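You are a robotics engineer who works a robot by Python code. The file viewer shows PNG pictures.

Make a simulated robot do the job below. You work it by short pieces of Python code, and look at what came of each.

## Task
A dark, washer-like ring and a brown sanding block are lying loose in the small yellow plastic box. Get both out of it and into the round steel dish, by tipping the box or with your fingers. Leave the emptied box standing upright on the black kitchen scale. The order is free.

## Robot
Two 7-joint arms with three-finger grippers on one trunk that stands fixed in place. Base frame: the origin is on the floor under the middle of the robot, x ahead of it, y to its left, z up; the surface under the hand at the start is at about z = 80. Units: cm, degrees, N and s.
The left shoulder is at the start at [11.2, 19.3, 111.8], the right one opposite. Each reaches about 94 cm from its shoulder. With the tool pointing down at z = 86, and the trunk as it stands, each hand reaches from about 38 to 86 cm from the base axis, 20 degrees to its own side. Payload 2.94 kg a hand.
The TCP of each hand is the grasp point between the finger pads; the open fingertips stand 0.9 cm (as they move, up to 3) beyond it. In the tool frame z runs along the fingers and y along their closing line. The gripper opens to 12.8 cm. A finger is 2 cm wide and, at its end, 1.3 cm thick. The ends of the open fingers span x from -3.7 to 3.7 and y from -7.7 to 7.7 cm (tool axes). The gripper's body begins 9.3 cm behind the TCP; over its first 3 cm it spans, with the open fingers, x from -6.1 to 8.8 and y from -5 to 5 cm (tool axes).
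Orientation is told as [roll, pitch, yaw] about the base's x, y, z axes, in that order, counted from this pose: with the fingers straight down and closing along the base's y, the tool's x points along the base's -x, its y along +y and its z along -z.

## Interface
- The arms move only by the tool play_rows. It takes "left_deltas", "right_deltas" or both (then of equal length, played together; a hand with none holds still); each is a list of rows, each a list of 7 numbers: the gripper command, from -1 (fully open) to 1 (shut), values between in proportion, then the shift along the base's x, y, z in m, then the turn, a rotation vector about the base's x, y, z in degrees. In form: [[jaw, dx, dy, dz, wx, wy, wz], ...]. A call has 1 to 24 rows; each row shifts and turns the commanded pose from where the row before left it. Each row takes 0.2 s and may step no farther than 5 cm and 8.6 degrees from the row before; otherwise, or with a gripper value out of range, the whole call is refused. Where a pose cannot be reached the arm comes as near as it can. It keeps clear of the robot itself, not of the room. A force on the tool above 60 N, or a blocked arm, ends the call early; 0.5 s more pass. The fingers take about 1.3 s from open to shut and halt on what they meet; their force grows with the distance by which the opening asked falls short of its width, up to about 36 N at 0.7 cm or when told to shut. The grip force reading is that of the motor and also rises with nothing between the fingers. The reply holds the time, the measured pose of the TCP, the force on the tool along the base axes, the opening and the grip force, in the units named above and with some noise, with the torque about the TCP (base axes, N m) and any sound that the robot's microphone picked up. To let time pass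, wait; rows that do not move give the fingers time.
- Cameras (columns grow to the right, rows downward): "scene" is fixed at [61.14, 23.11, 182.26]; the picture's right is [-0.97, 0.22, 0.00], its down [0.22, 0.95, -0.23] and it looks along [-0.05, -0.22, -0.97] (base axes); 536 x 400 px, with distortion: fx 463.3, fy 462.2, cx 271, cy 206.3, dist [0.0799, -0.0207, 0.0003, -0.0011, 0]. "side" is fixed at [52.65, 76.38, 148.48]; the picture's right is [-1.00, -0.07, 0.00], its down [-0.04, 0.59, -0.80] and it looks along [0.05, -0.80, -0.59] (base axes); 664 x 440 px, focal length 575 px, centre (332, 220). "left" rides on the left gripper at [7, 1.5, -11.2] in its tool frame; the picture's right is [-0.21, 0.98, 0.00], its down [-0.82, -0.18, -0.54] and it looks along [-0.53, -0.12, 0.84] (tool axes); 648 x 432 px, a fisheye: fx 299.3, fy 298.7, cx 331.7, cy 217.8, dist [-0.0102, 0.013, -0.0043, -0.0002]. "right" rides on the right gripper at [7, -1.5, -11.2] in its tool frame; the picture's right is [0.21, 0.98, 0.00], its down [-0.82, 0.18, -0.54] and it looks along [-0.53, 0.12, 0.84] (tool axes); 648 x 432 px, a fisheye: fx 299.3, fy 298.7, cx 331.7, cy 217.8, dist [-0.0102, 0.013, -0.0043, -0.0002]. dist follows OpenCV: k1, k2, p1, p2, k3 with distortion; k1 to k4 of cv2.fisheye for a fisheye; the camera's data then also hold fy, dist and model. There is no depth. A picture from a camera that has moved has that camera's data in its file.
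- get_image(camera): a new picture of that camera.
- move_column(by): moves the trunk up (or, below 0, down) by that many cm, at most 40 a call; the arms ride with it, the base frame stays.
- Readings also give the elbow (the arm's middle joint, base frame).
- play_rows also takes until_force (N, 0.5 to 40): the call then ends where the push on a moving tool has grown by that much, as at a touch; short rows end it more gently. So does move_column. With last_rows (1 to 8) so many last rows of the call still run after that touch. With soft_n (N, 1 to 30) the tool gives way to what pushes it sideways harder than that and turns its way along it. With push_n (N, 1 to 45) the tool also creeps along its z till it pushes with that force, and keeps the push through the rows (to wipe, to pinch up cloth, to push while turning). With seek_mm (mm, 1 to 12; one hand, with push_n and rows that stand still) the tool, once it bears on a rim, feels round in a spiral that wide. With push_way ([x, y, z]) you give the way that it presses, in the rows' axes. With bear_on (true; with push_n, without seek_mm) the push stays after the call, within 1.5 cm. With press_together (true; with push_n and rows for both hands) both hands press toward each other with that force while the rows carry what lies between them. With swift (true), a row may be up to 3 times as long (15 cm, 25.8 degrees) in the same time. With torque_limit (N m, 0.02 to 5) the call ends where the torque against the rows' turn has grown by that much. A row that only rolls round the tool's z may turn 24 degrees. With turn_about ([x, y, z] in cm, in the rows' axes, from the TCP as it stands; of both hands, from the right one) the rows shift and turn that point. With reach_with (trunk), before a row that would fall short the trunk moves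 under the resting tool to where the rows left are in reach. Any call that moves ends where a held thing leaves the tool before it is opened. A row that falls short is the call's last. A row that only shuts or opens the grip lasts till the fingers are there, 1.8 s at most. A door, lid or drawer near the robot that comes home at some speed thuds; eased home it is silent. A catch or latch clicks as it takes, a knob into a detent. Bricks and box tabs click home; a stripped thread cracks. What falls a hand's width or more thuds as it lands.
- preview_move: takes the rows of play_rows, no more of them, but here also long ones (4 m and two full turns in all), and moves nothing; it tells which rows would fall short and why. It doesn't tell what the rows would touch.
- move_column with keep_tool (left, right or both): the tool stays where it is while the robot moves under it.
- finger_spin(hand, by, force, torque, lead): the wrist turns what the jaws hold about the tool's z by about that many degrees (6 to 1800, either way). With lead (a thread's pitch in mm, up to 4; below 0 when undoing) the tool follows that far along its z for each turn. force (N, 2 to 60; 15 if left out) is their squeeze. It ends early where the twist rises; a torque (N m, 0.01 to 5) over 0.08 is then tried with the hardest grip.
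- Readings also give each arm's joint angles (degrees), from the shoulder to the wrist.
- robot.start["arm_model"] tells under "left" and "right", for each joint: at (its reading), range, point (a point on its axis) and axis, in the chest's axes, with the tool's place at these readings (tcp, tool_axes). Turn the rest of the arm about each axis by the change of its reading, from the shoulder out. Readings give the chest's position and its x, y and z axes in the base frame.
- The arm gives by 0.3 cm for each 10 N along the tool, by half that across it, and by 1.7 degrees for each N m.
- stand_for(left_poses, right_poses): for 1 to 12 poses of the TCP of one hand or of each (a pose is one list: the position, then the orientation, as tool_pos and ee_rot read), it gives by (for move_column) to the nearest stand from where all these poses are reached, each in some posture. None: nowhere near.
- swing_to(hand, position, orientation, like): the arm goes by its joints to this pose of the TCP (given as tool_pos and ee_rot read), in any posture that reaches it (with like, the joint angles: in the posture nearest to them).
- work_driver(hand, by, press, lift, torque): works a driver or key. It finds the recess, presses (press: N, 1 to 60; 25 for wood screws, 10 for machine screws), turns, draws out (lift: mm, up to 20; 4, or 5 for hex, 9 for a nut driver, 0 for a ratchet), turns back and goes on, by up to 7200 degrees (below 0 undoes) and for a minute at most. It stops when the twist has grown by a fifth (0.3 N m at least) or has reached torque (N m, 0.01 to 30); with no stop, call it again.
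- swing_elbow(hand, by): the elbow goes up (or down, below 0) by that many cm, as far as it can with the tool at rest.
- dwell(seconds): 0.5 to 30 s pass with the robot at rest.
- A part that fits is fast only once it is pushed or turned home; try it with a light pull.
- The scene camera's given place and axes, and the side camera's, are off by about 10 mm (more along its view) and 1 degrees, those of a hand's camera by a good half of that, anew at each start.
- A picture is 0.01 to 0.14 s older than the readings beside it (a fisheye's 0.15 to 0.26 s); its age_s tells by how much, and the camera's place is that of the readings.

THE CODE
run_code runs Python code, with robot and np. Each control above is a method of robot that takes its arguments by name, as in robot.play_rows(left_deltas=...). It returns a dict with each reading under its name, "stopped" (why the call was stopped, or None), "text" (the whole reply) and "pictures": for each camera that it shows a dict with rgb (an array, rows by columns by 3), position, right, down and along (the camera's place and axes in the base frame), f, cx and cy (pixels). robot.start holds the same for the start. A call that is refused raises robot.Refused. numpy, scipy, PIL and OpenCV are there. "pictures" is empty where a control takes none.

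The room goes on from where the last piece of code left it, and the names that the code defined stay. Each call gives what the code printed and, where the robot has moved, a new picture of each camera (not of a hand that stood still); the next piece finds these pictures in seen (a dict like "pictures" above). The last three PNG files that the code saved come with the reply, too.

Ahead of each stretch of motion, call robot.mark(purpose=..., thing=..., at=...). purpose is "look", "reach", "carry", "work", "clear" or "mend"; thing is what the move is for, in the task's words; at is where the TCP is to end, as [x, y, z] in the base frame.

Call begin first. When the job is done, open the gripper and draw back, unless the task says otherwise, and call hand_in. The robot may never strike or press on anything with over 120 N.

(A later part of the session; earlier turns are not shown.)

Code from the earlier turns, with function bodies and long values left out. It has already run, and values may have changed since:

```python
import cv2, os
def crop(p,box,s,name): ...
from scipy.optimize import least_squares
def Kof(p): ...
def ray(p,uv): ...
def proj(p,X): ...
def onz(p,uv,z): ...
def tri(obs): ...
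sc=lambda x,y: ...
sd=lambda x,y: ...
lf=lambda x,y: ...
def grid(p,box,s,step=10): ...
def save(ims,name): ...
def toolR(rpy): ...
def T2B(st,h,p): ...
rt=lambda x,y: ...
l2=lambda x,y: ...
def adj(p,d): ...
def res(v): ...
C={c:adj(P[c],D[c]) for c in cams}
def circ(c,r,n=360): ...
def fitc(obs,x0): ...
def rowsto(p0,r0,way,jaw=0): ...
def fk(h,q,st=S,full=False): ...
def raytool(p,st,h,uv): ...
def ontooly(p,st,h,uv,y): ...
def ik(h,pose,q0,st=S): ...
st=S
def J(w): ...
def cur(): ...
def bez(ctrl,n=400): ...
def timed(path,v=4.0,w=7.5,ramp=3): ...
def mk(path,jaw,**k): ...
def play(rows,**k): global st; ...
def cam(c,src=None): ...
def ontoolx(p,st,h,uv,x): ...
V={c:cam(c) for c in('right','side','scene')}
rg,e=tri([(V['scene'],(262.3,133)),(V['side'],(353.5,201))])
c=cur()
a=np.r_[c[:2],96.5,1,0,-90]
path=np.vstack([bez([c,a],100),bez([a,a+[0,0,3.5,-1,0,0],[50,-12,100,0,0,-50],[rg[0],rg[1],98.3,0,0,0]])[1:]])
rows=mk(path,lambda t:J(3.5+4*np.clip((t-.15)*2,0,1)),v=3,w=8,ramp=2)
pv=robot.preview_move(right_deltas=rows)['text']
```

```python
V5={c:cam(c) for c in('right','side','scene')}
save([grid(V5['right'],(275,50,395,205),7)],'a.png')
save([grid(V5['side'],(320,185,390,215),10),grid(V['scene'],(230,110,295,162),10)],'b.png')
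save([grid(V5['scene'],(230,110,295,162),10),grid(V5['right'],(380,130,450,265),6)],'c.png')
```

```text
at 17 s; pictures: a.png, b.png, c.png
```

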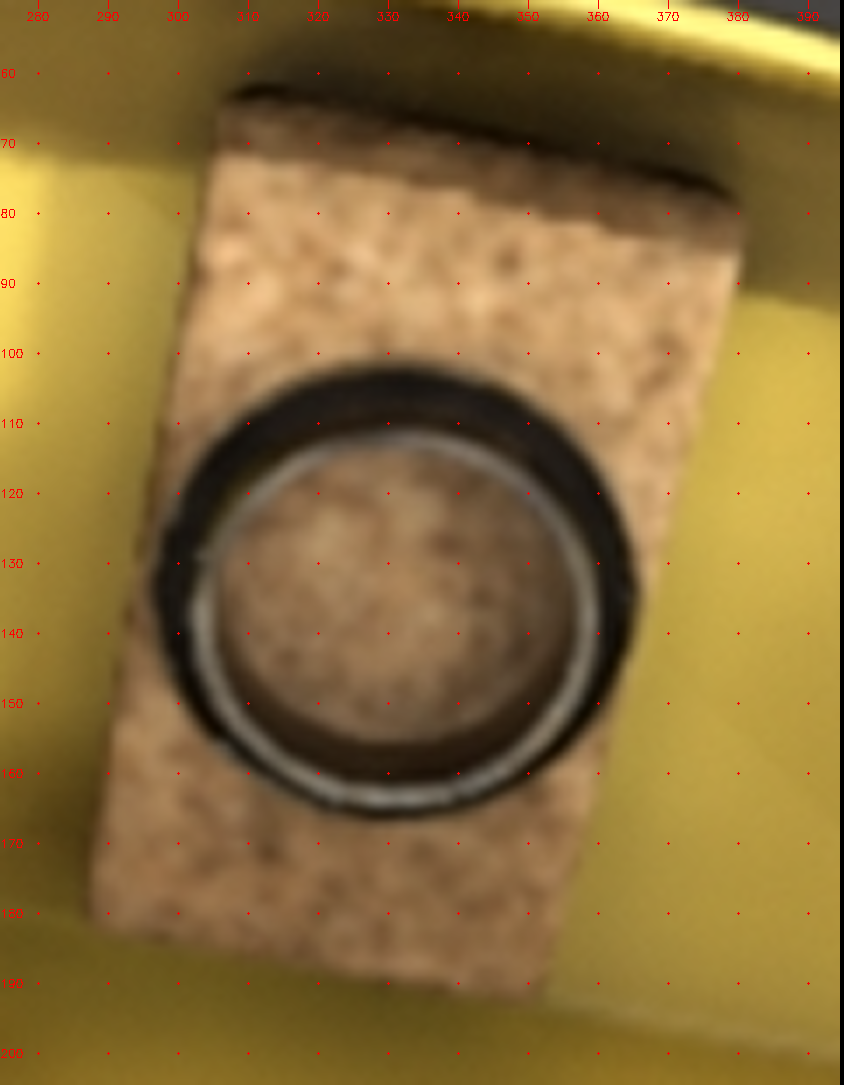

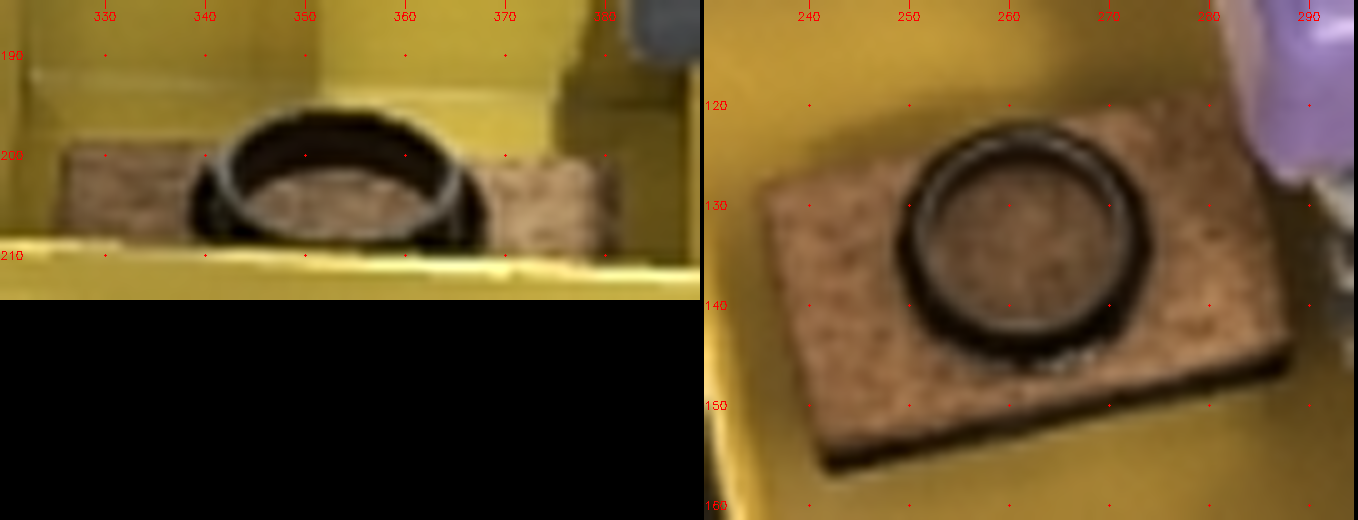

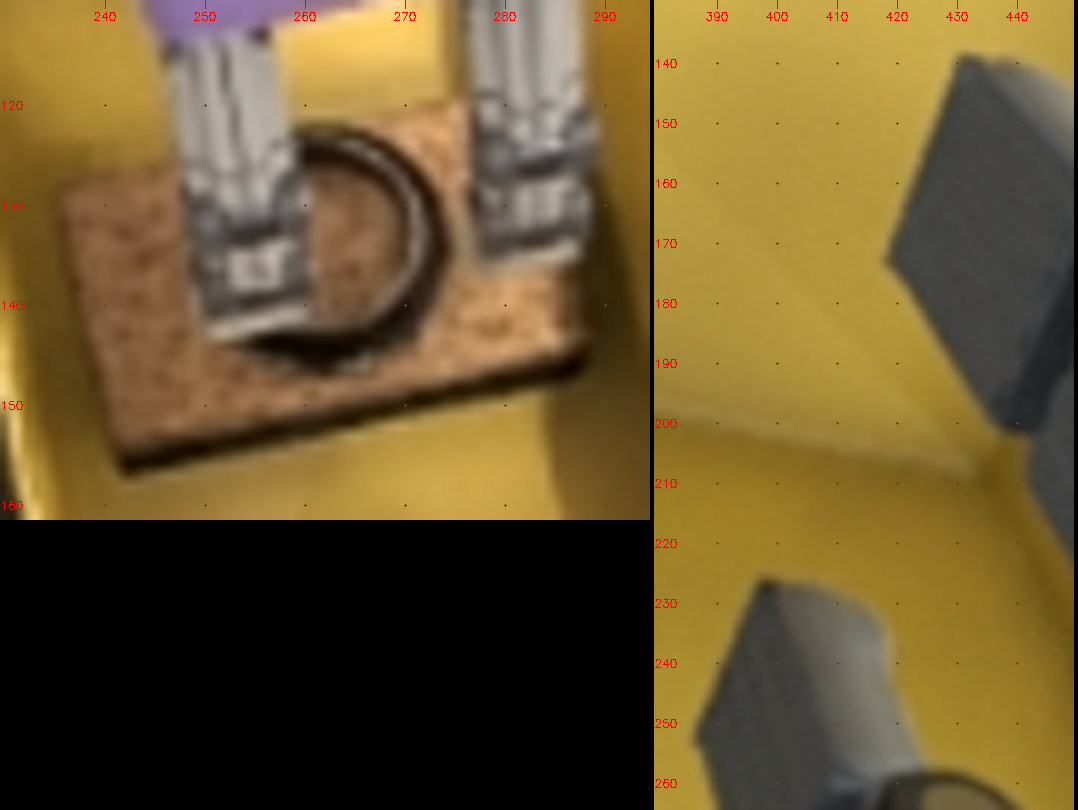

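```python
p=V5['right']
rt5=fitc([(p,[(303.5,137),(358.5,138),(331,112.5),(331,163.3),(311,119.5),(350,156)]),
 (V5['side'],[(341.8,202),(365,202.5),(353,195.3)]),(V5['scene'],[(271.6,132),(262,142.3),(262,123.3)])],np.array([54.3,-13,86.1,2.26]))
print(rt5)
print(fitc([(p,[(296.5,133),(365.5,134),(331,101),(331,166.7),(305,112),(356,157)]),(V5['side'],[(338.7,205.5),(368.2,206)]),(V5['scene'],[(274.2,134)])],np.array([54.3,-13,84.8,2.87])))
B=[tri([(p,(287.3,182.5)),(V5['side'],(325.7,198.7)),(V5['scene'],(235.5,128))]),
tri([(p,(306.5,64)),(V5['side'],(379.5,200.5))]),
tri([(p,(352.5,192.5)),(V5['scene'],(241.3,154.8))]),
tri([(p,(381.5,78.5)),(V5['scene'],(288,143.3))])]
for b in B: print(b)
print(np.mean([b[0] for b in B],0))
for uv,x in [((430,138.5),3.7),((418,173),1.7),((396.7,226),-1.7),((386,252.7),-3.7)]: print(ontoolx(p,st,'right',uv,x),ontooly(p,st,'right',uv,3.75))
```

```text
(array([ 54.46, -13.28,  86.35,   2.2 ]), array([0.12, 0.09, 0.73, 0.05, 0.32, 0.06, 0.37, 0.61, 0.47, 0.48, 0.03, 0.04]))
(array([ 54.37, -13.3 ,  85.75,   2.85]), array([0.22, 0.3 , 0.16, 0.07, 0.16, 0.23, 0.06, 0.21, 0.29]))
(array([ 59.79, -16.2 ,  84.79]), [np.float64(0.13), np.float64(0.12), np.float64(0.18)])
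(array([ 49.2 , -16.46,  84.6 ]), [np.float64(0.1), np.float64(0.1)])
(array([ 59.77, -10.  ,  84.53]), [np.float64(0.06), np.float64(0.06)])
(array([ 49.  , -10.26,  84.33]), [np.float64(0.06), np.float64(0.06)])
[ 54.44 -13.23  84.56]
[3.7  4.09 3.44] [3.89 3.75 2.61]
[1.7  4.02 3.24] [1.95 3.75 2.57]
[-1.7   3.85  2.96] [-1.55  3.75  2.72]
[-3.7   3.82  2.89] [-3.56  3.75  2.71]
at 17 s; pictures: none, as the robot has not moved
```

```python
g=[54.42,-13.45,87.95,0,0,0]
robot.mark(purpose='reach',thing='dark washer-like ring',at=g[:3])
rows=mk(bez([cur(),g]),J(7.5),v=2.5,ramp=3)
rows+=[[J(7.5),0,0,0,0,0,0],[J(3),0,0,0,0,0,0],[J(3),0,0,0,0,0,0]]
play(rows);S6=st
```

```text
clock: 19.5
right_tool_pos: [54.41, -13.36, 88.22]
right_ee_rot: [0.3, 0.0, -0.3]
right_force: [0.2, 0.3, 2.1]
right_mean force: [-0.16, 0.09, 1.37]
right_moment: [0.06, -0.05, 0.05]
right_width: 5.33
right_grasp_force: 36.4
right_joint angles: [99.1, 69.3, -60.1, 114.5, -92.2, 92.4, -112.1]
right_elbow: [38.86, -43.36, 110.53]
right joints allow a turn about the tool's z of: [280.0, -60.0]
chest position: [6.77, -0.06, 112.78]
stopped: None
at 20 s; pictures: scene, right, side
```

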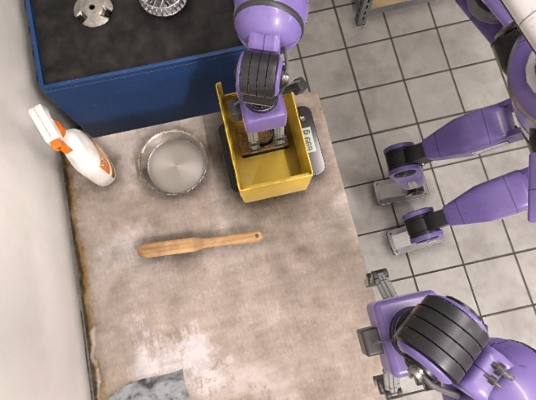

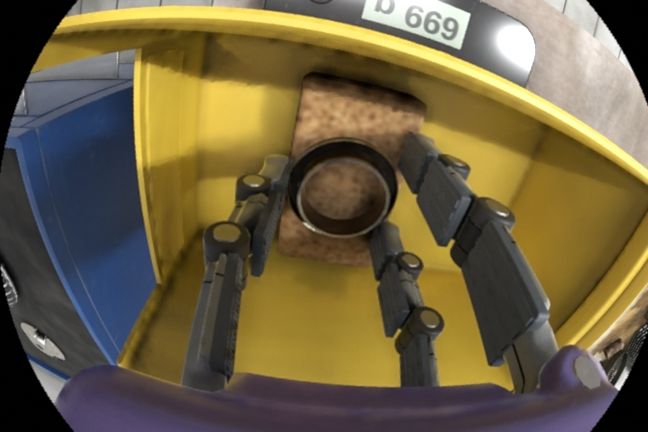

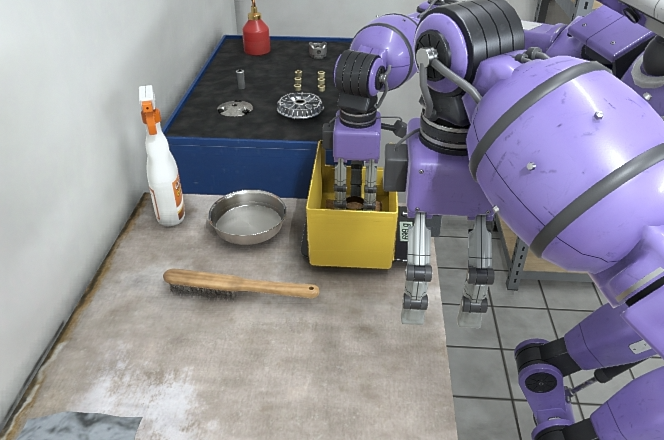

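```python
c=cur()
a=np.r_[c[:2],95.5,0,0,0];g=np.array([74.7,-14.3,89,0,0,0]);b=np.r_[g[:2],93,0,0,0]
path=np.vstack([bez([c,a],100),bez([a,a+[0,0,8,0,0,0],b+[0,0,10,0,0,0],b])[1:],bez([b,g],50)[1:]])
print(path[100:500:25,:3])
rows=mk(path,J(3),v=3.5,ramp=3)
pv=robot.preview_move(right_deltas=rows)['text'];print(len(rows),pv)
if 'every row' in pv:
    robot.mark(purpose='carry',thing='dark washer-like ring',at=[74.7,-14.4,84.3])
    play(rows);S7=st
```

```text
[[ 54.41 -13.36  95.56]
 [ 54.66 -13.37  96.96]
 [ 55.32 -13.4   98.15]
 [ 56.34 -13.45  99.14]
 [ 57.65 -13.51  99.93]
 [ 59.2  -13.58 100.5 ]
 [ 60.93 -13.66 100.88]
 [ 62.77 -13.75 101.04]
 [ 64.67 -13.84 100.99]
 [ 66.56 -13.92 100.73]
 [ 68.4  -14.01 100.26]
 [ 70.1  -14.09  99.57]
 [ 71.63 -14.16  98.66]
 [ 72.91 -14.22  97.54]
 [ 73.89 -14.26  96.2 ]
 [ 74.51 -14.29  94.63]]
14 every row is in reach
clock: 22.7
right_tool_pos: [74.59, -14.45, 88.74]
right_ee_rot: [-0.4, -0.2, 0.3]
right_force: [1.0, 0.2, -0.4]
right_moment: [-0.01, 0.04, 0.01]
right_width: 5.33
right_grasp_force: 35.7
right_joint angles: [111.4, 50.4, -67.1, 62.9, -94.4, 92.5, -143.3]
right_elbow: [45.71, -31.94, 111.6]
right joints allow a turn about the tool's z of: [310.0, -20.0]
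chest position: [6.9, 0.11, 112.61]
stopped: None
at 23 s; pictures: scene, right, side
```

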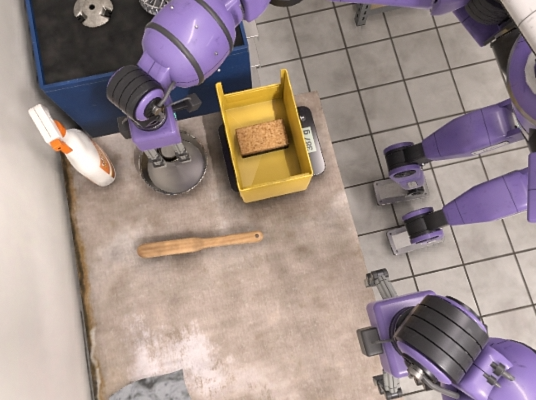

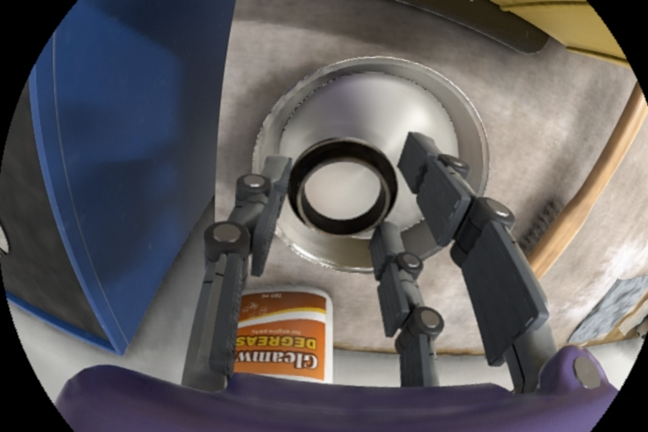

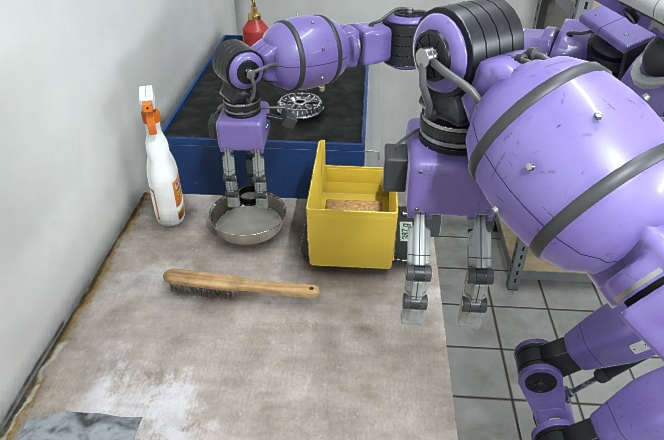

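```python
V7={c:cam(c) for c in('right','side','scene')};p=V7['right']
rim=fitc([(C['scene'],[sc(*a) for a in[(76,290),(348,285),(212,160),(212,419),(115,198),(305,385),(120,385)]]),
 (C['side'],[sd(*a) for a in[(235,190),(546,160),(400,80),(380,261),(300,105),(490,230)]]),
 (p,[(375,57.5),(488,160),(253.5,165),(360,270.5),(290,91),(450,82),(305,255)])],np.array([74.7,-12.3,83.5,7.5]))
bot=fitc([(C['scene'],[sc(*a) for a in[(113,303),(223,197),(335,295),(145,225),(145,380)]]),
 (C['side'],[sd(*a) for a in[(264,220),(400,138),(525,195),(320,160),(480,152)]]),
 (p,[(372,71.5),(458.5,148),(279,150),(310,93),(430,92)])],np.array([74.7,-12.3,80.2,6.5]))
print(rim,bot)
im=grid(p,(220,40,510,290),4,20)
for f in(rim,bot):
    for u in proj(p,circ(f[0][:3],f[0][3],60)): cv2.circle(im,(int((u[0]-220+.5)*4),int((u[1]-40+.5)*4)),2,(0,255,0),-1)
save([im],'a.png')
```

```text
(array([ 74.75, -11.9 ,  83.92,   7.31]), array([0.41, 0.46, 1.27, 0.07, 1.7 , 0.83, 0.61, 0.09, 1.19, 0.4 , 0.22, 0.34, 0.19, 0.88, 0.25, 0.7 , 0.92, 0.79, 0.29, 0.3 ])) (array([ 74.67, -11.91,  81.29,   6.24]), array([0.43, 0.66, 0.18, 1.33, 0.76, 0.29, 0.41, 0.78, 1.08, 0.27, 0.65, 0.44, 0.17, 0.11, 0.04]))
at 23 s; pictures: a.png
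```

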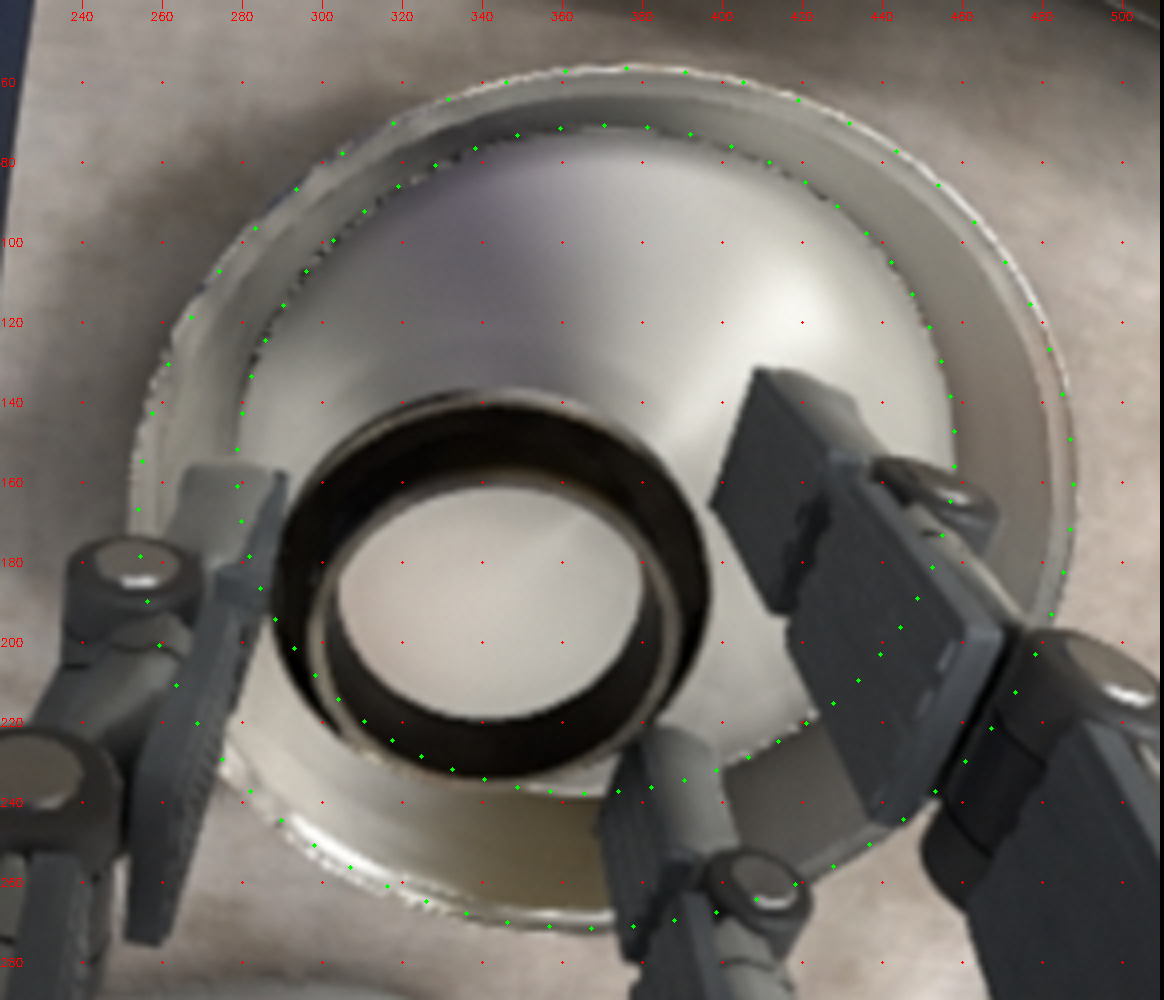

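```python
c=cur()
rows=rowsto(c[:3],c[3:],[[74.65,-14.25,87.3,0,0,0],[74.7,-14.1,85.7,0,0,0]],J(3))+[[J(3),0,0,-.0025,0,0,0]]*9
robot.mark(purpose='carry',thing='dark washer-like ring',at=[74.7,-14.1,84.2])
play(rows,until_force=3);S8=st
```

```text
clock: 26.0
right_tool_pos: [74.67, -14.07, 84.35]
right_ee_rot: [0.1, 0.2, -0.2]
right_force: [-0.1, -0.1, 1.1]
right_moment: [-0.05, -0.03, 0.02]
right_width: 5.33
right_grasp_force: 35.9
right_joint angles: [108.3, 48.6, -67.8, 60.8, -95.4, 88.8, -143.8]
right_elbow: [46.09, -31.42, 109.09]
right joints allow a turn about the tool's z of: [320.0, -20.0]
chest position: [6.88, 0.11, 112.61]
stopped in row 10 (right hand): the force on the tool changed by as much as was asked; the commanded pose now lies on the row's line, as far along as the tool got
stopped: stopped in row 10 (right hand): the force on the tool changed by as much as was asked; the commanded pose now lies on the row's line, as far along as the tool got
at 26 s; pictures: scene, right, side
```

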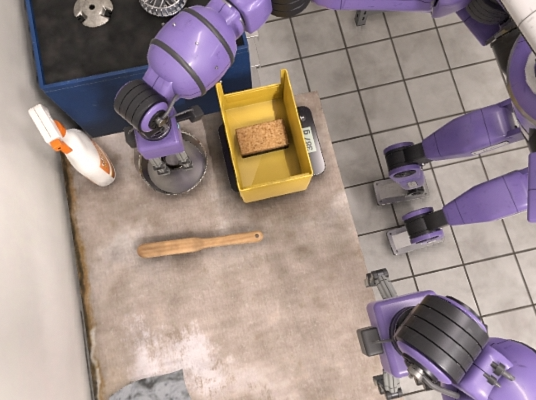

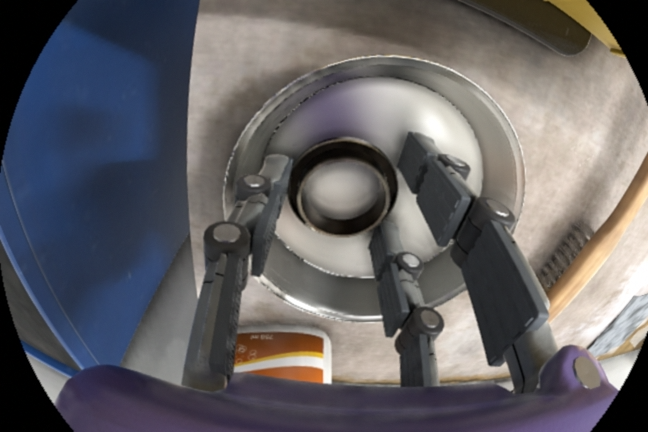

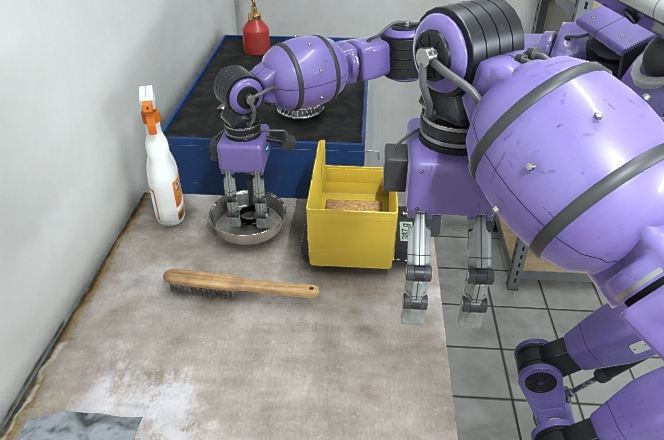

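```python
V8={c:cam(c) for c in('right','side','scene')}
save([grid(V8['scene'],(230,110,295,162),10),grid(V8['side'],(320,185,390,215),10)],'b.png')
robot.mark(purpose='clear',thing='dark washer-like ring',at=[74.7,-14.0,93])
play([[J(6.2),0,.001,0,0,0,0],[J(6.2),0,0,0,0,0,0],[J(6.2),0,0,0,0,0,0]])
c=cur()
a=np.r_[c[:2],93,0,0,0];g=np.array([54.42,-13.23,95.5,0,0,1.2])
path=np.vstack([bez([c,a],100),bez([a,a+[0,0,9.5,0,0,0],g+[0,0,7.5,0,0,0],g])[1:]])
rows=mk(path,lambda t:J(6.2+2.3*np.clip((t-.2)*3,0,1)),v=3.8,ramp=3)
pv=robot.preview_move(right_deltas=rows)['text'];print(len(rows),pv)
if 'every row' in pv and st['right_width']>5.9:
    robot.mark(purpose='reach',thing='brown sanding block',at=[54.42,-13.23,86.0])
    play(rows);S9=st
```

```text
clock: 26.6
right_tool_pos: [74.74, -14.0, 84.34]
right_ee_rot: [0.2, 0.2, -0.2]
right_force: [0.2, 2.7, -0.4]
right_mean force: [-0.06, 1.07, -0.21]
right_moment: [0.04, 0.01, -0.04]
right_width: 6.2
right_grasp_force: 0.0
right_joint angles: [108.3, 48.5, -67.8, 61.1, -95.4, 88.8, -143.5]
right_elbow: [46.09, -31.42, 109.09]
right joints allow a turn about the tool's z of: [320.0, -20.0]
chest position: [6.89, 0.13, 112.61]
stopped: None
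13 every row is in reach
clock: 29.7
right_tool_pos: [54.2, -13.31, 95.56]
right_ee_rot: [0.0, -0.2, 1.3]
right_force: [0.5, 0.3, 1.0]
right_moment: [-0.04, -0.02, -0.02]
right_width: 8.44
right_grasp_force: 0.0
right_joint angles: [108.1, 71.2, -60.0, 113.8, -84.3, 97.0, -113.0]
right_elbow: [38.99, -42.99, 114.74]
right joints allow a turn about the tool's z of: [280.0, -60.0]
chest position: [6.73, 0.0, 112.69]
stopped: None
at 30 s; pictures: scene, right, side, b.png
```

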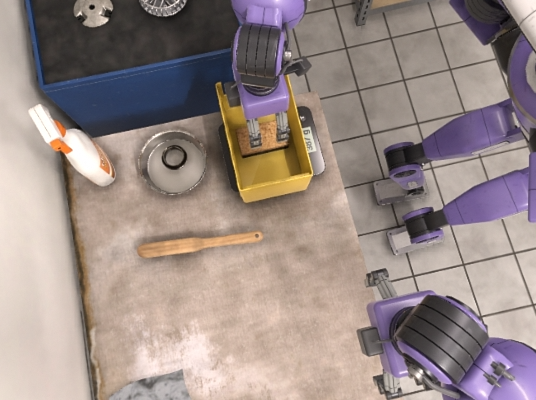

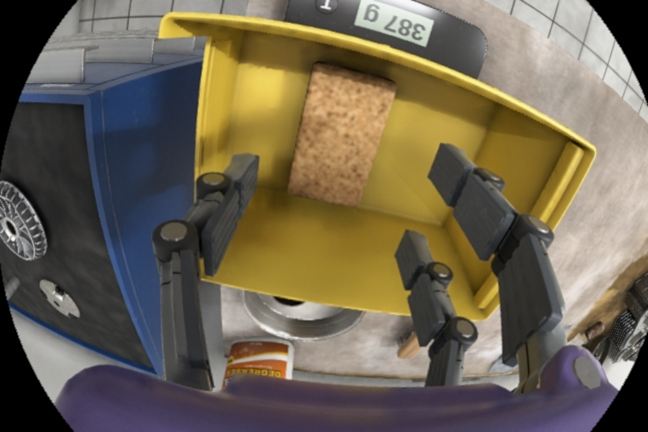

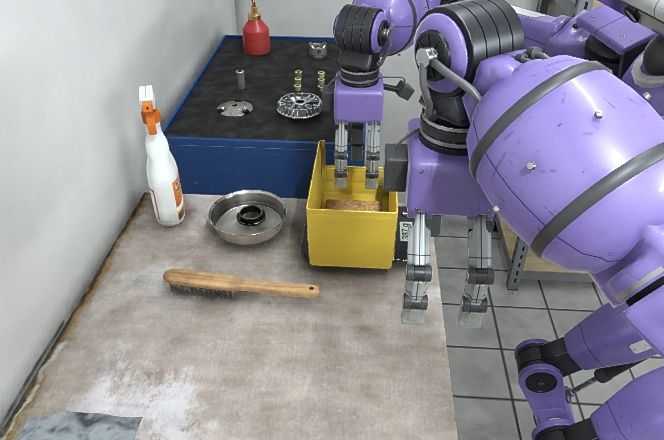

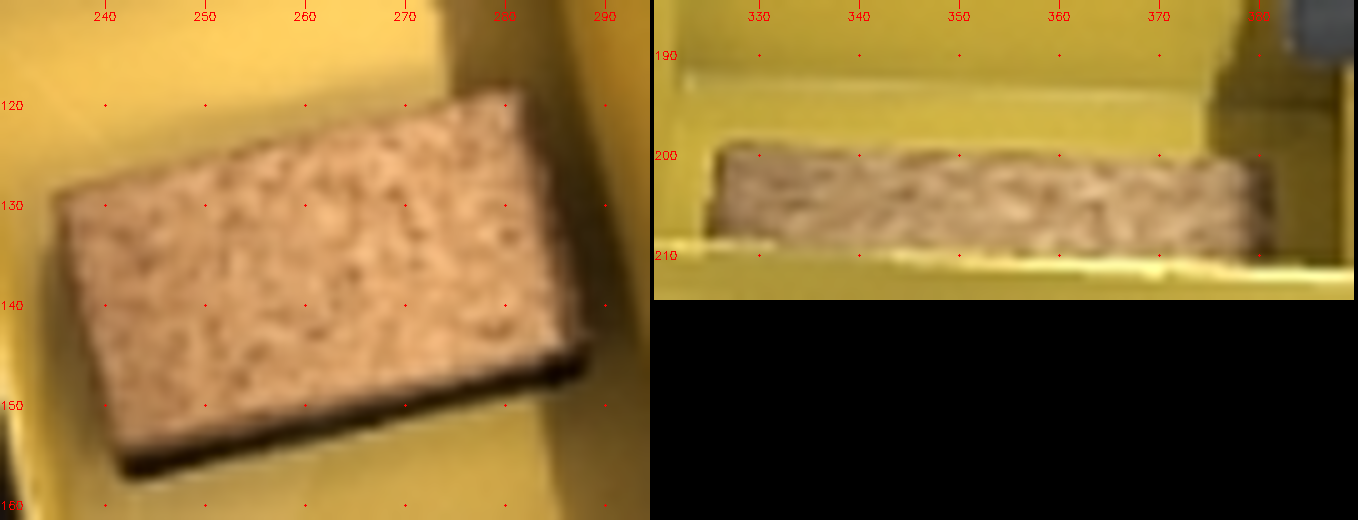

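```python
V9={c:cam(c) for c in('right','side','scene')};p=V9['right']
Bc=np.array([onz(p,uv,84.5) for uv in[(314,62),(397,82),(358,207),(287,194)]]);print(Bc,Bc.mean(0))
save([grid(V9['scene'],(130,122,215,202),8),grid(V9['side'],(200,182,295,252),8)],'b.png')
g=[54.4,-13.25,86.15,0,0,1.2]
if np.linalg.norm(Bc.mean(0)[:2]-g[:2])<.5:
    robot.mark(purpose='reach',thing='brown sanding block',at=g[:3])
    rows=mk(bez([cur(),g]),J(8.5),v=2.3,ramp=3)
    rows+=[[J(8.5),0,0,0,0,0,0],[J(5),0,0,0,0,0,0],[J(5),0,0,0,0,0,0]]
    play(rows);S10=st
```

```text
[[ 48.86 -16.13  84.5 ]
 [ 48.78  -9.96  84.5 ]
 [ 59.8   -9.9   84.5 ]
 [ 59.95 -16.09  84.5 ]] [ 54.35 -13.02  84.5 ]
clock: 32.4
right_tool_pos: [54.55, -13.17, 86.12]
right_ee_rot: [0.0, -0.1, 1.3]
right_force: [-0.3, -0.5, 0.7]
right_mean force: [-0.05, -0.22, 0.4]
right_moment: [0.03, 0.03, 0.0]
right_width: 6.2
right_grasp_force: 35.7
right_joint angles: [99.4, 68.8, -63.7, 113.7, -93.8, 89.6, -113.6]
right_elbow: [38.92, -43.26, 110.2]
right joints allow a turn about the tool's z of: [280.0, -50.0]
chest position: [6.74, 0.0, 112.69]
stopped: None
at 32 s; pictures: scene, right, side, b.png
```

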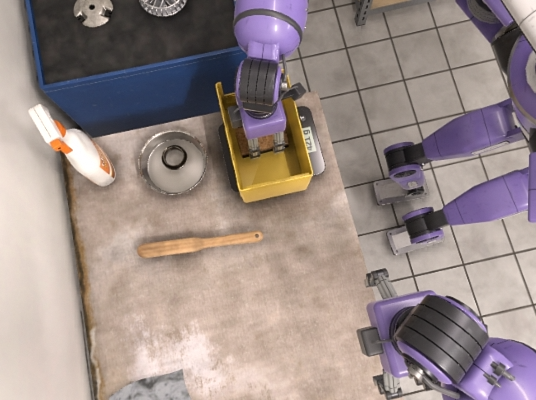

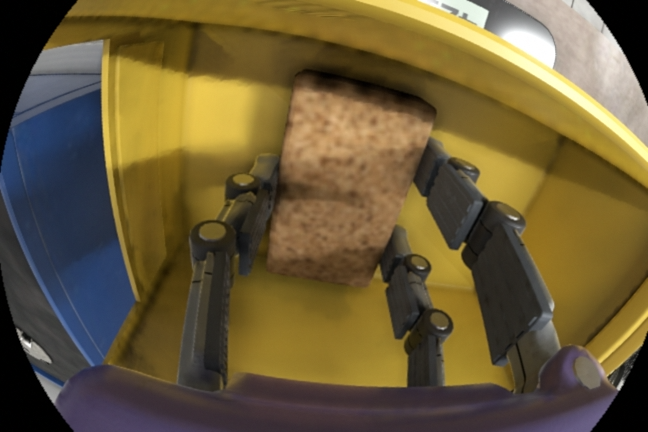

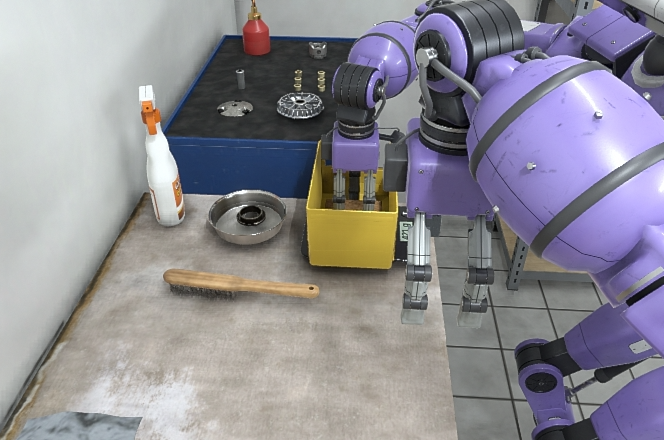

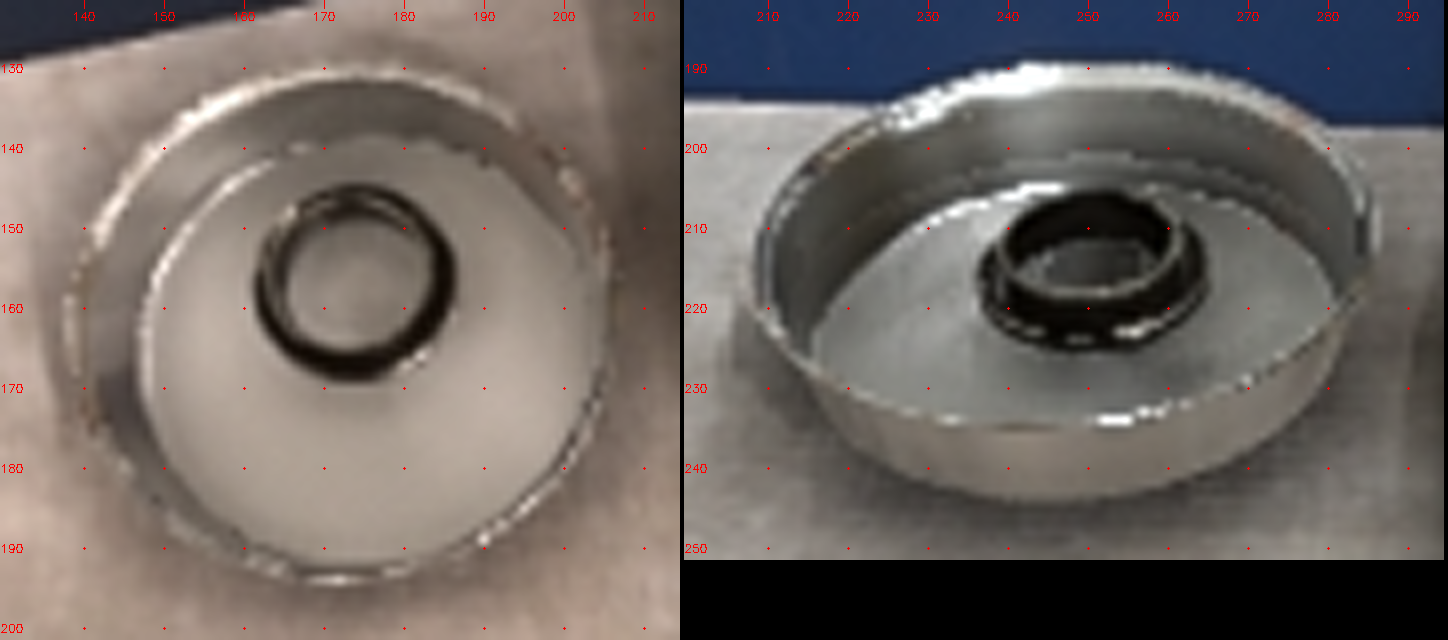

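```python
rc=tri([(V9['scene'],(173.2,155.6)),(V9['side'],(250.3,211.7))]);print(rc)
dc=tri([(V9['scene'],(172.2,162)),(V9['side'],(247,211.5))]);print(dc)
c=cur()
a=np.r_[c[:2],98.3,0,0,1.3];g=np.array([74.85,-12.7,89.5,0,0,0]);b=np.r_[g[:2],94,0,0,0]
path=np.vstack([bez([c,a],100),bez([a,a+[0,0,6.5,0,0,0],b+[0,0,11,0,0,0],b])[1:],bez([b,g],50)[1:]])
rows=mk(path,J(5),v=3.2,ramp=3)
pv=robot.preview_move(right_deltas=rows)['text'];print(len(rows),pv);print(timed(path,v=3.2,ramp=3)[:,:3])
if 'every row' in pv:
    robot.mark(purpose='carry',thing='brown sanding block',at=[74.85,-12.7,86.3])
    play(rows);S11=st
```

```text
(array([ 74.58, -13.99,  82.29]), [np.float64(0.0), np.float64(0.0)])
(array([ 74.82, -12.06,  83.72]), [np.float64(0.06), np.float64(0.06)])
17 every row is in reach
[[ 54.55 -13.17  86.84]
 [ 54.55 -13.17  88.58]
 [ 54.55 -13.17  91.35]
 [ 54.55 -13.17  94.42]
 [ 54.55 -13.17  97.49]
 [ 55.36 -13.15 100.36]
 [ 57.93 -13.09 102.  ]
 [ 60.92 -13.02 102.69]
 [ 63.98 -12.95 102.77]
 [ 67.02 -12.88 102.32]
 [ 69.91 -12.81 101.3 ]
 [ 72.45 -12.76  99.58]
 [ 74.23 -12.71  97.1 ]
 [ 74.85 -12.7   94.11]
 [ 74.85 -12.7   91.55]
 [ 74.85 -12.7   90.01]
 [ 74.85 -12.7   89.5 ]]
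clock: 36.2
right_tool_pos: [74.89, -12.62, 89.47]
right_ee_rot: [-0.2, 0.3, 0.0]
right_force: [-0.2, -0.5, -1.7]
right_moment: [-0.02, 0.02, 0.01]
right_width: 6.2
right_grasp_force: 36.3
right_joint angles: [112.3, 47.8, -65.4, 60.3, -95.4, 94.4, -142.9]
right_elbow: [46.56, -30.4, 111.16]
right joints allow a turn about the tool's z of: [320.0, -30.0]
chest position: [6.91, -0.05, 112.37]
stopped: None
at 36 s; pictures: scene, right, side
```

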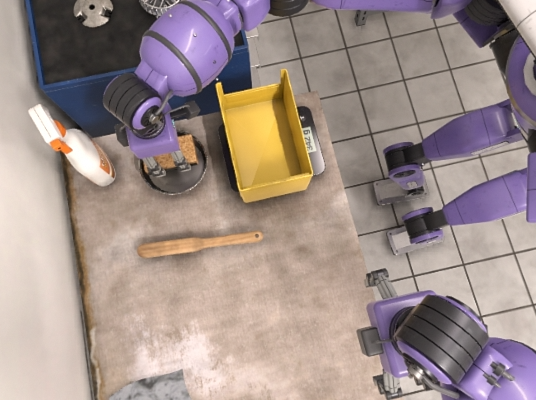

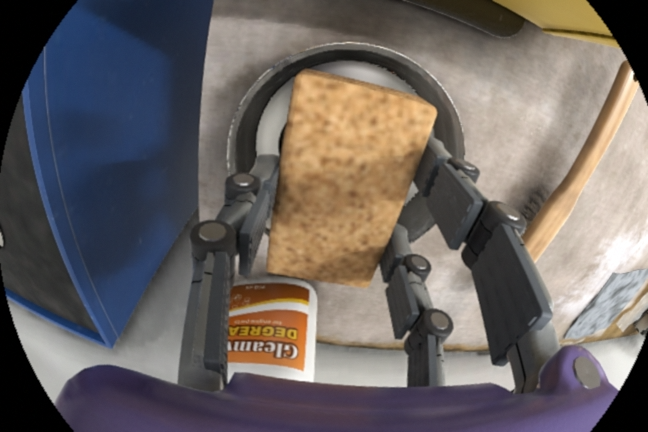

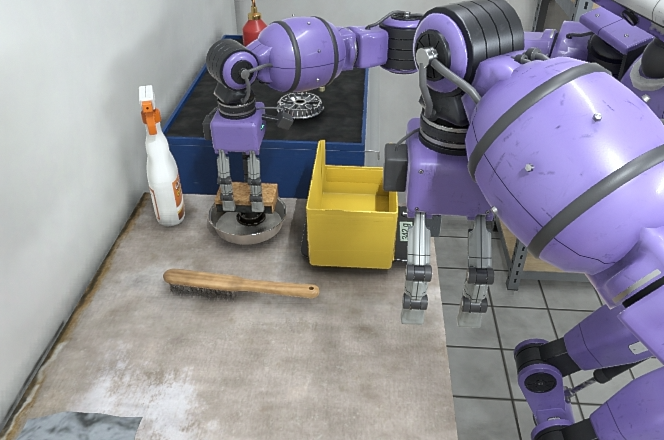

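```python
V11={c:cam(c) for c in('right','side','scene')};p=V11['right']
zt=st['right_tool_pos'][2]-1.6
Bc=np.array([onz(p,uv,zt) for uv in[(296,74),(437,110),(369,287),(266,273)]]);print(Bc,Bc.mean(0))
E=np.array([onz(p,uv,83.8) for uv in[(350,42.5),(227.5,160),(464,150),(265,75),(430,76)]])
o=least_squares(lambda v:np.hypot(E[:,0]-v[0],E[:,1]-v[1])-v[2],[74.7,-12,7.3]);print(o.x,o.fun)
off=Bc.mean(0)[:2]-o.x[:2];print('block - dish',off)
if abs(off[0])<.45 and -1<off[1]<-.3:
    play([[J(5),0,0,-.01,0,0,0]]*2+[[J(5),0,0,-.0025,0,0,0]]*8,until_force=3);S12=st
```

```text
[[ 69.52 -15.7   87.87]
 [ 69.62  -9.47  87.87]
 [ 80.45  -9.6   87.87]
 [ 80.64 -15.8   87.87]] [ 75.06 -12.64  87.87]
[ 74.98 -12.08   7.45] [ 0.05  0.01  0.   -0.04 -0.02]
block - dish [ 0.08 -0.56]
clock: 38.6
right_tool_pos: [75.02, -12.62, 86.63]
right_ee_rot: [-0.1, 0.1, -0.1]
right_force: [0.8, 1.6, 0.5]
right_moment: [0.06, -0.04, 0.02]
right_width: 6.2
right_grasp_force: 36.1
right_joint angles: [110.3, 47.3, -65.9, 60.3, -96.2, 92.0, -142.9]
right_elbow: [46.37, -30.46, 109.68]
right joints allow a turn about the tool's z of: [320.0, -30.0]
chest position: [6.9, -0.02, 112.36]
stopped in row 7 (right hand): the force on the tool changed by as much as was asked; the commanded pose now lies on the row's line, as far along as the tool got
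stopped: stopped in row 7 (right hand): the force on the tool changed by as much as was asked; the commanded pose now lies on the row's line, as far along as the tool got
at 39 s; pictures: scene, right, side
```

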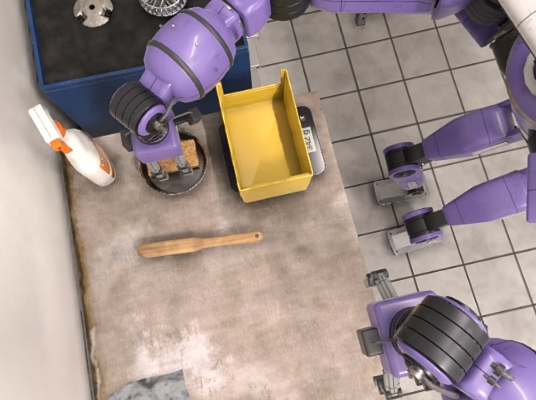

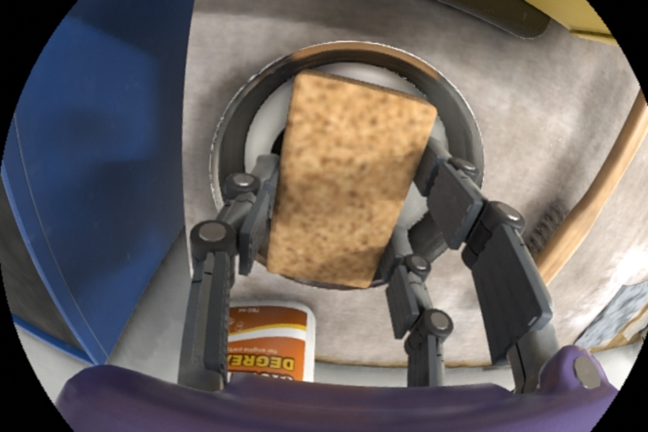

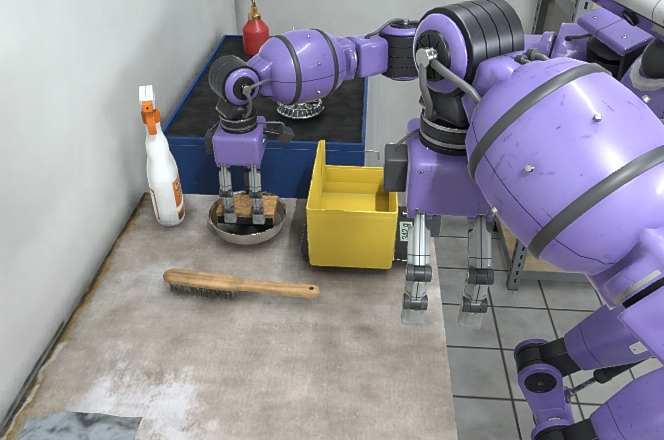

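```python
robot.mark(purpose='clear',thing='brown sanding block',at=[65,-16,105])
play([[J(7.4),0,0,0,0,0,0]]*3)
c=cur();a=np.r_[c[:2],93,0,0,0];g=np.array([65,-16,105,0,0,0])
path=np.vstack([bez([c,a],100),bez([a,a+[0,0,10,0,0,0],g])[1:]])
rows=mk(path,lambda t:J(7.4+5.4*np.clip((t-.25)*2.5,0,1)),v=3.5,ramp=3)
pv=robot.preview_move(right_deltas=rows)['text'];print(len(rows),pv)
if 'every row' in pv and st['right_width']>7: play(rows)
```

```text
clock: 39.8
right_tool_pos: [74.94, -12.65, 86.78]
right_ee_rot: [-0.1, 0.2, -0.1]
right_force: [0.8, 0.0, -0.4]
right_mean force: [0.2, 0.89, 0.08]
right_moment: [0.0, 0.01, -0.01]
right_width: 7.41
right_grasp_force: 0.0
right_joint angles: [110.2, 47.4, -65.9, 60.4, -96.2, 92.0, -142.9]
right_elbow: [46.46, -30.75, 109.84]
right joints allow a turn about the tool's z of: [320.0, -30.0]
chest position: [6.91, -0.05, 112.37]
stopped: None
10 every row is in reach
clock: 42.3
right_tool_pos: [65.04, -15.88, 105.03]
right_ee_rot: [0.1, 0.0, -0.1]
right_force: [0.8, 0.4, 1.0]
right_moment: [0.01, -0.01, -0.01]
right_width: 12.82
right_grasp_force: 0.1
right_joint angles: [121.0, 65.4, -62.4, 85.8, -82.3, 105.8, -130.0]
right_elbow: [41.96, -38.75, 119.16]
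right joints allow a turn about the tool's z of: [70.0, -40.0]
chest position: [6.91, -0.05, 112.41]
stopped: None
at 42 s; pictures: scene, right, side
```

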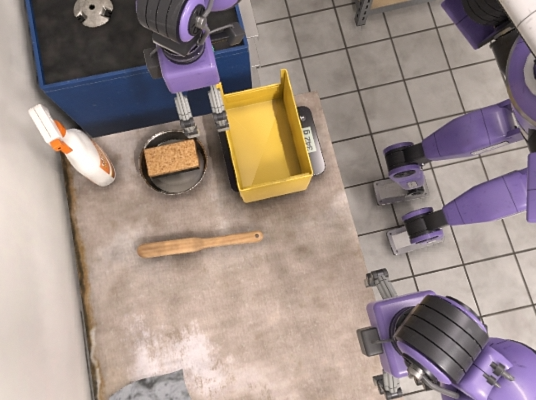

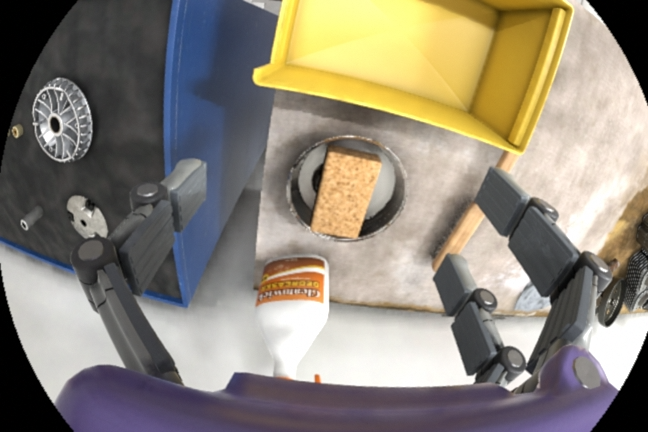

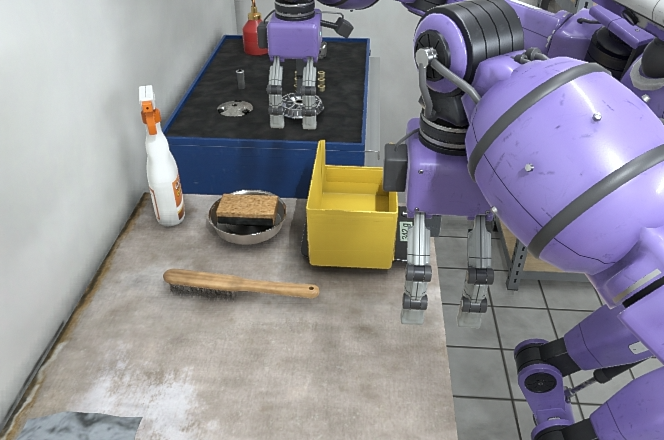

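```python
VF={c:cam(c) for c in('right','side','scene')}
save([grid(VF['scene'],(130,122,215,202),7),grid(VF['side'],(200,182,295,252),8)],'a.png')
save([grid(VF['right'],(275,125,420,255),6)],'b.png')
print(tri([(VF['scene'],(144.5,149.5)),(VF['side'],(222,194)),(VF['right'],(310,231.5))]))
print(tri([(VF['scene'],(198.5,165)),(VF['side'],(273,215)),(VF['right'],(381.5,162))]))
```

```text
(array([ 80.24, -15.87,  84.95]), [np.float64(0.25), np.float64(0.11), np.float64(0.18)])
(array([69.31, -9.73, 84.87]), [np.float64(0.05), np.float64(0.03), np.float64(0.03)])
at 42 s; pictures: a.png, b.png
```

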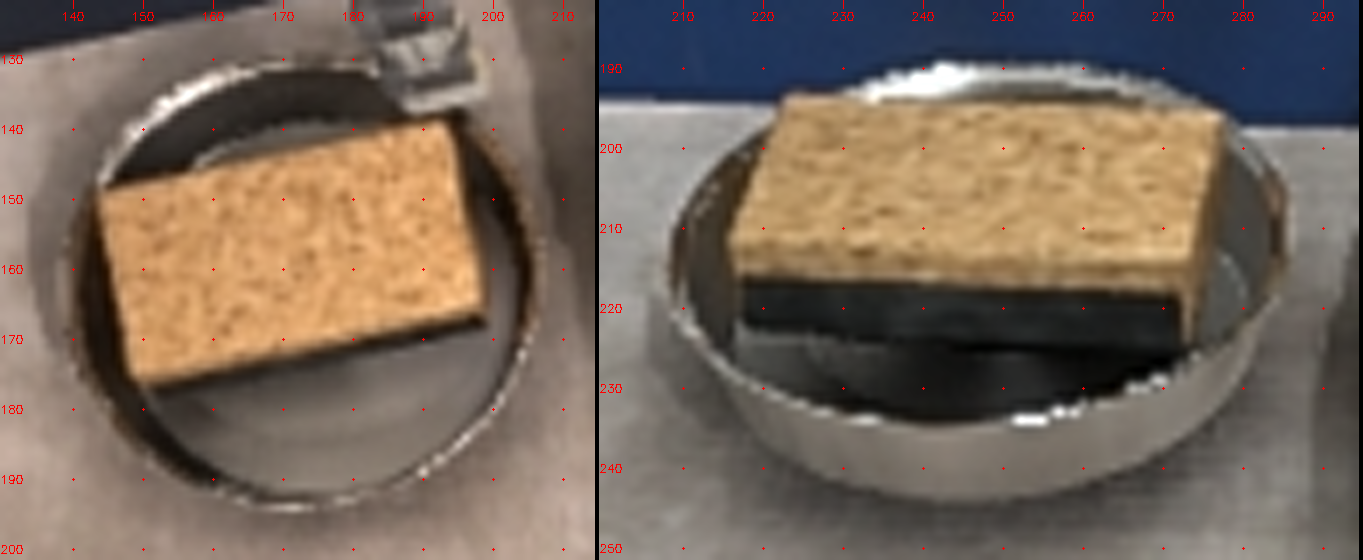

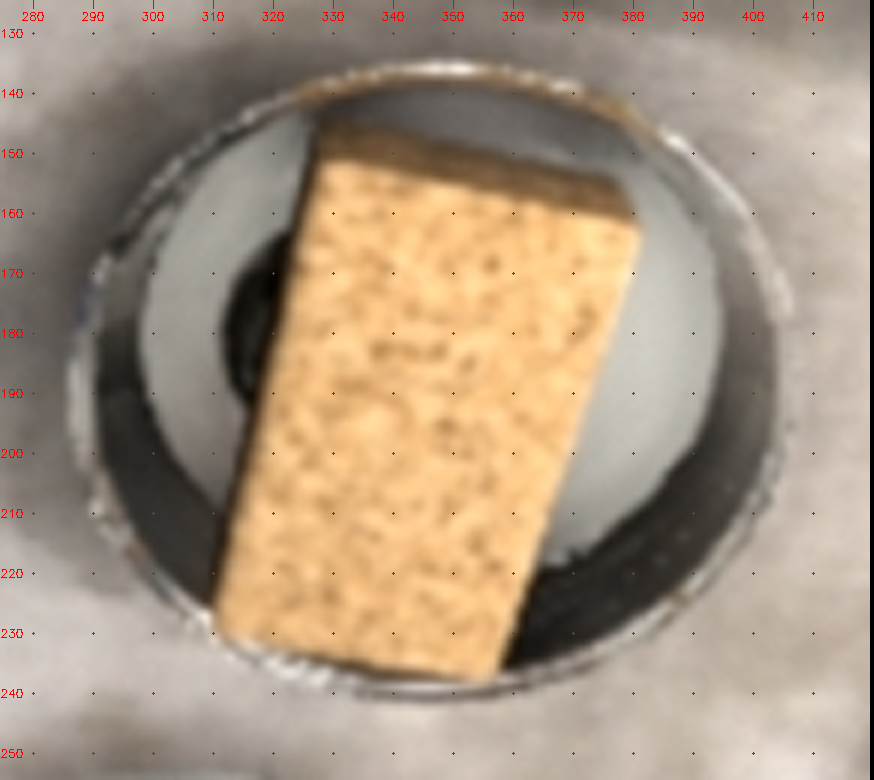

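Request:
hand_in()

```text
Handed in.
```

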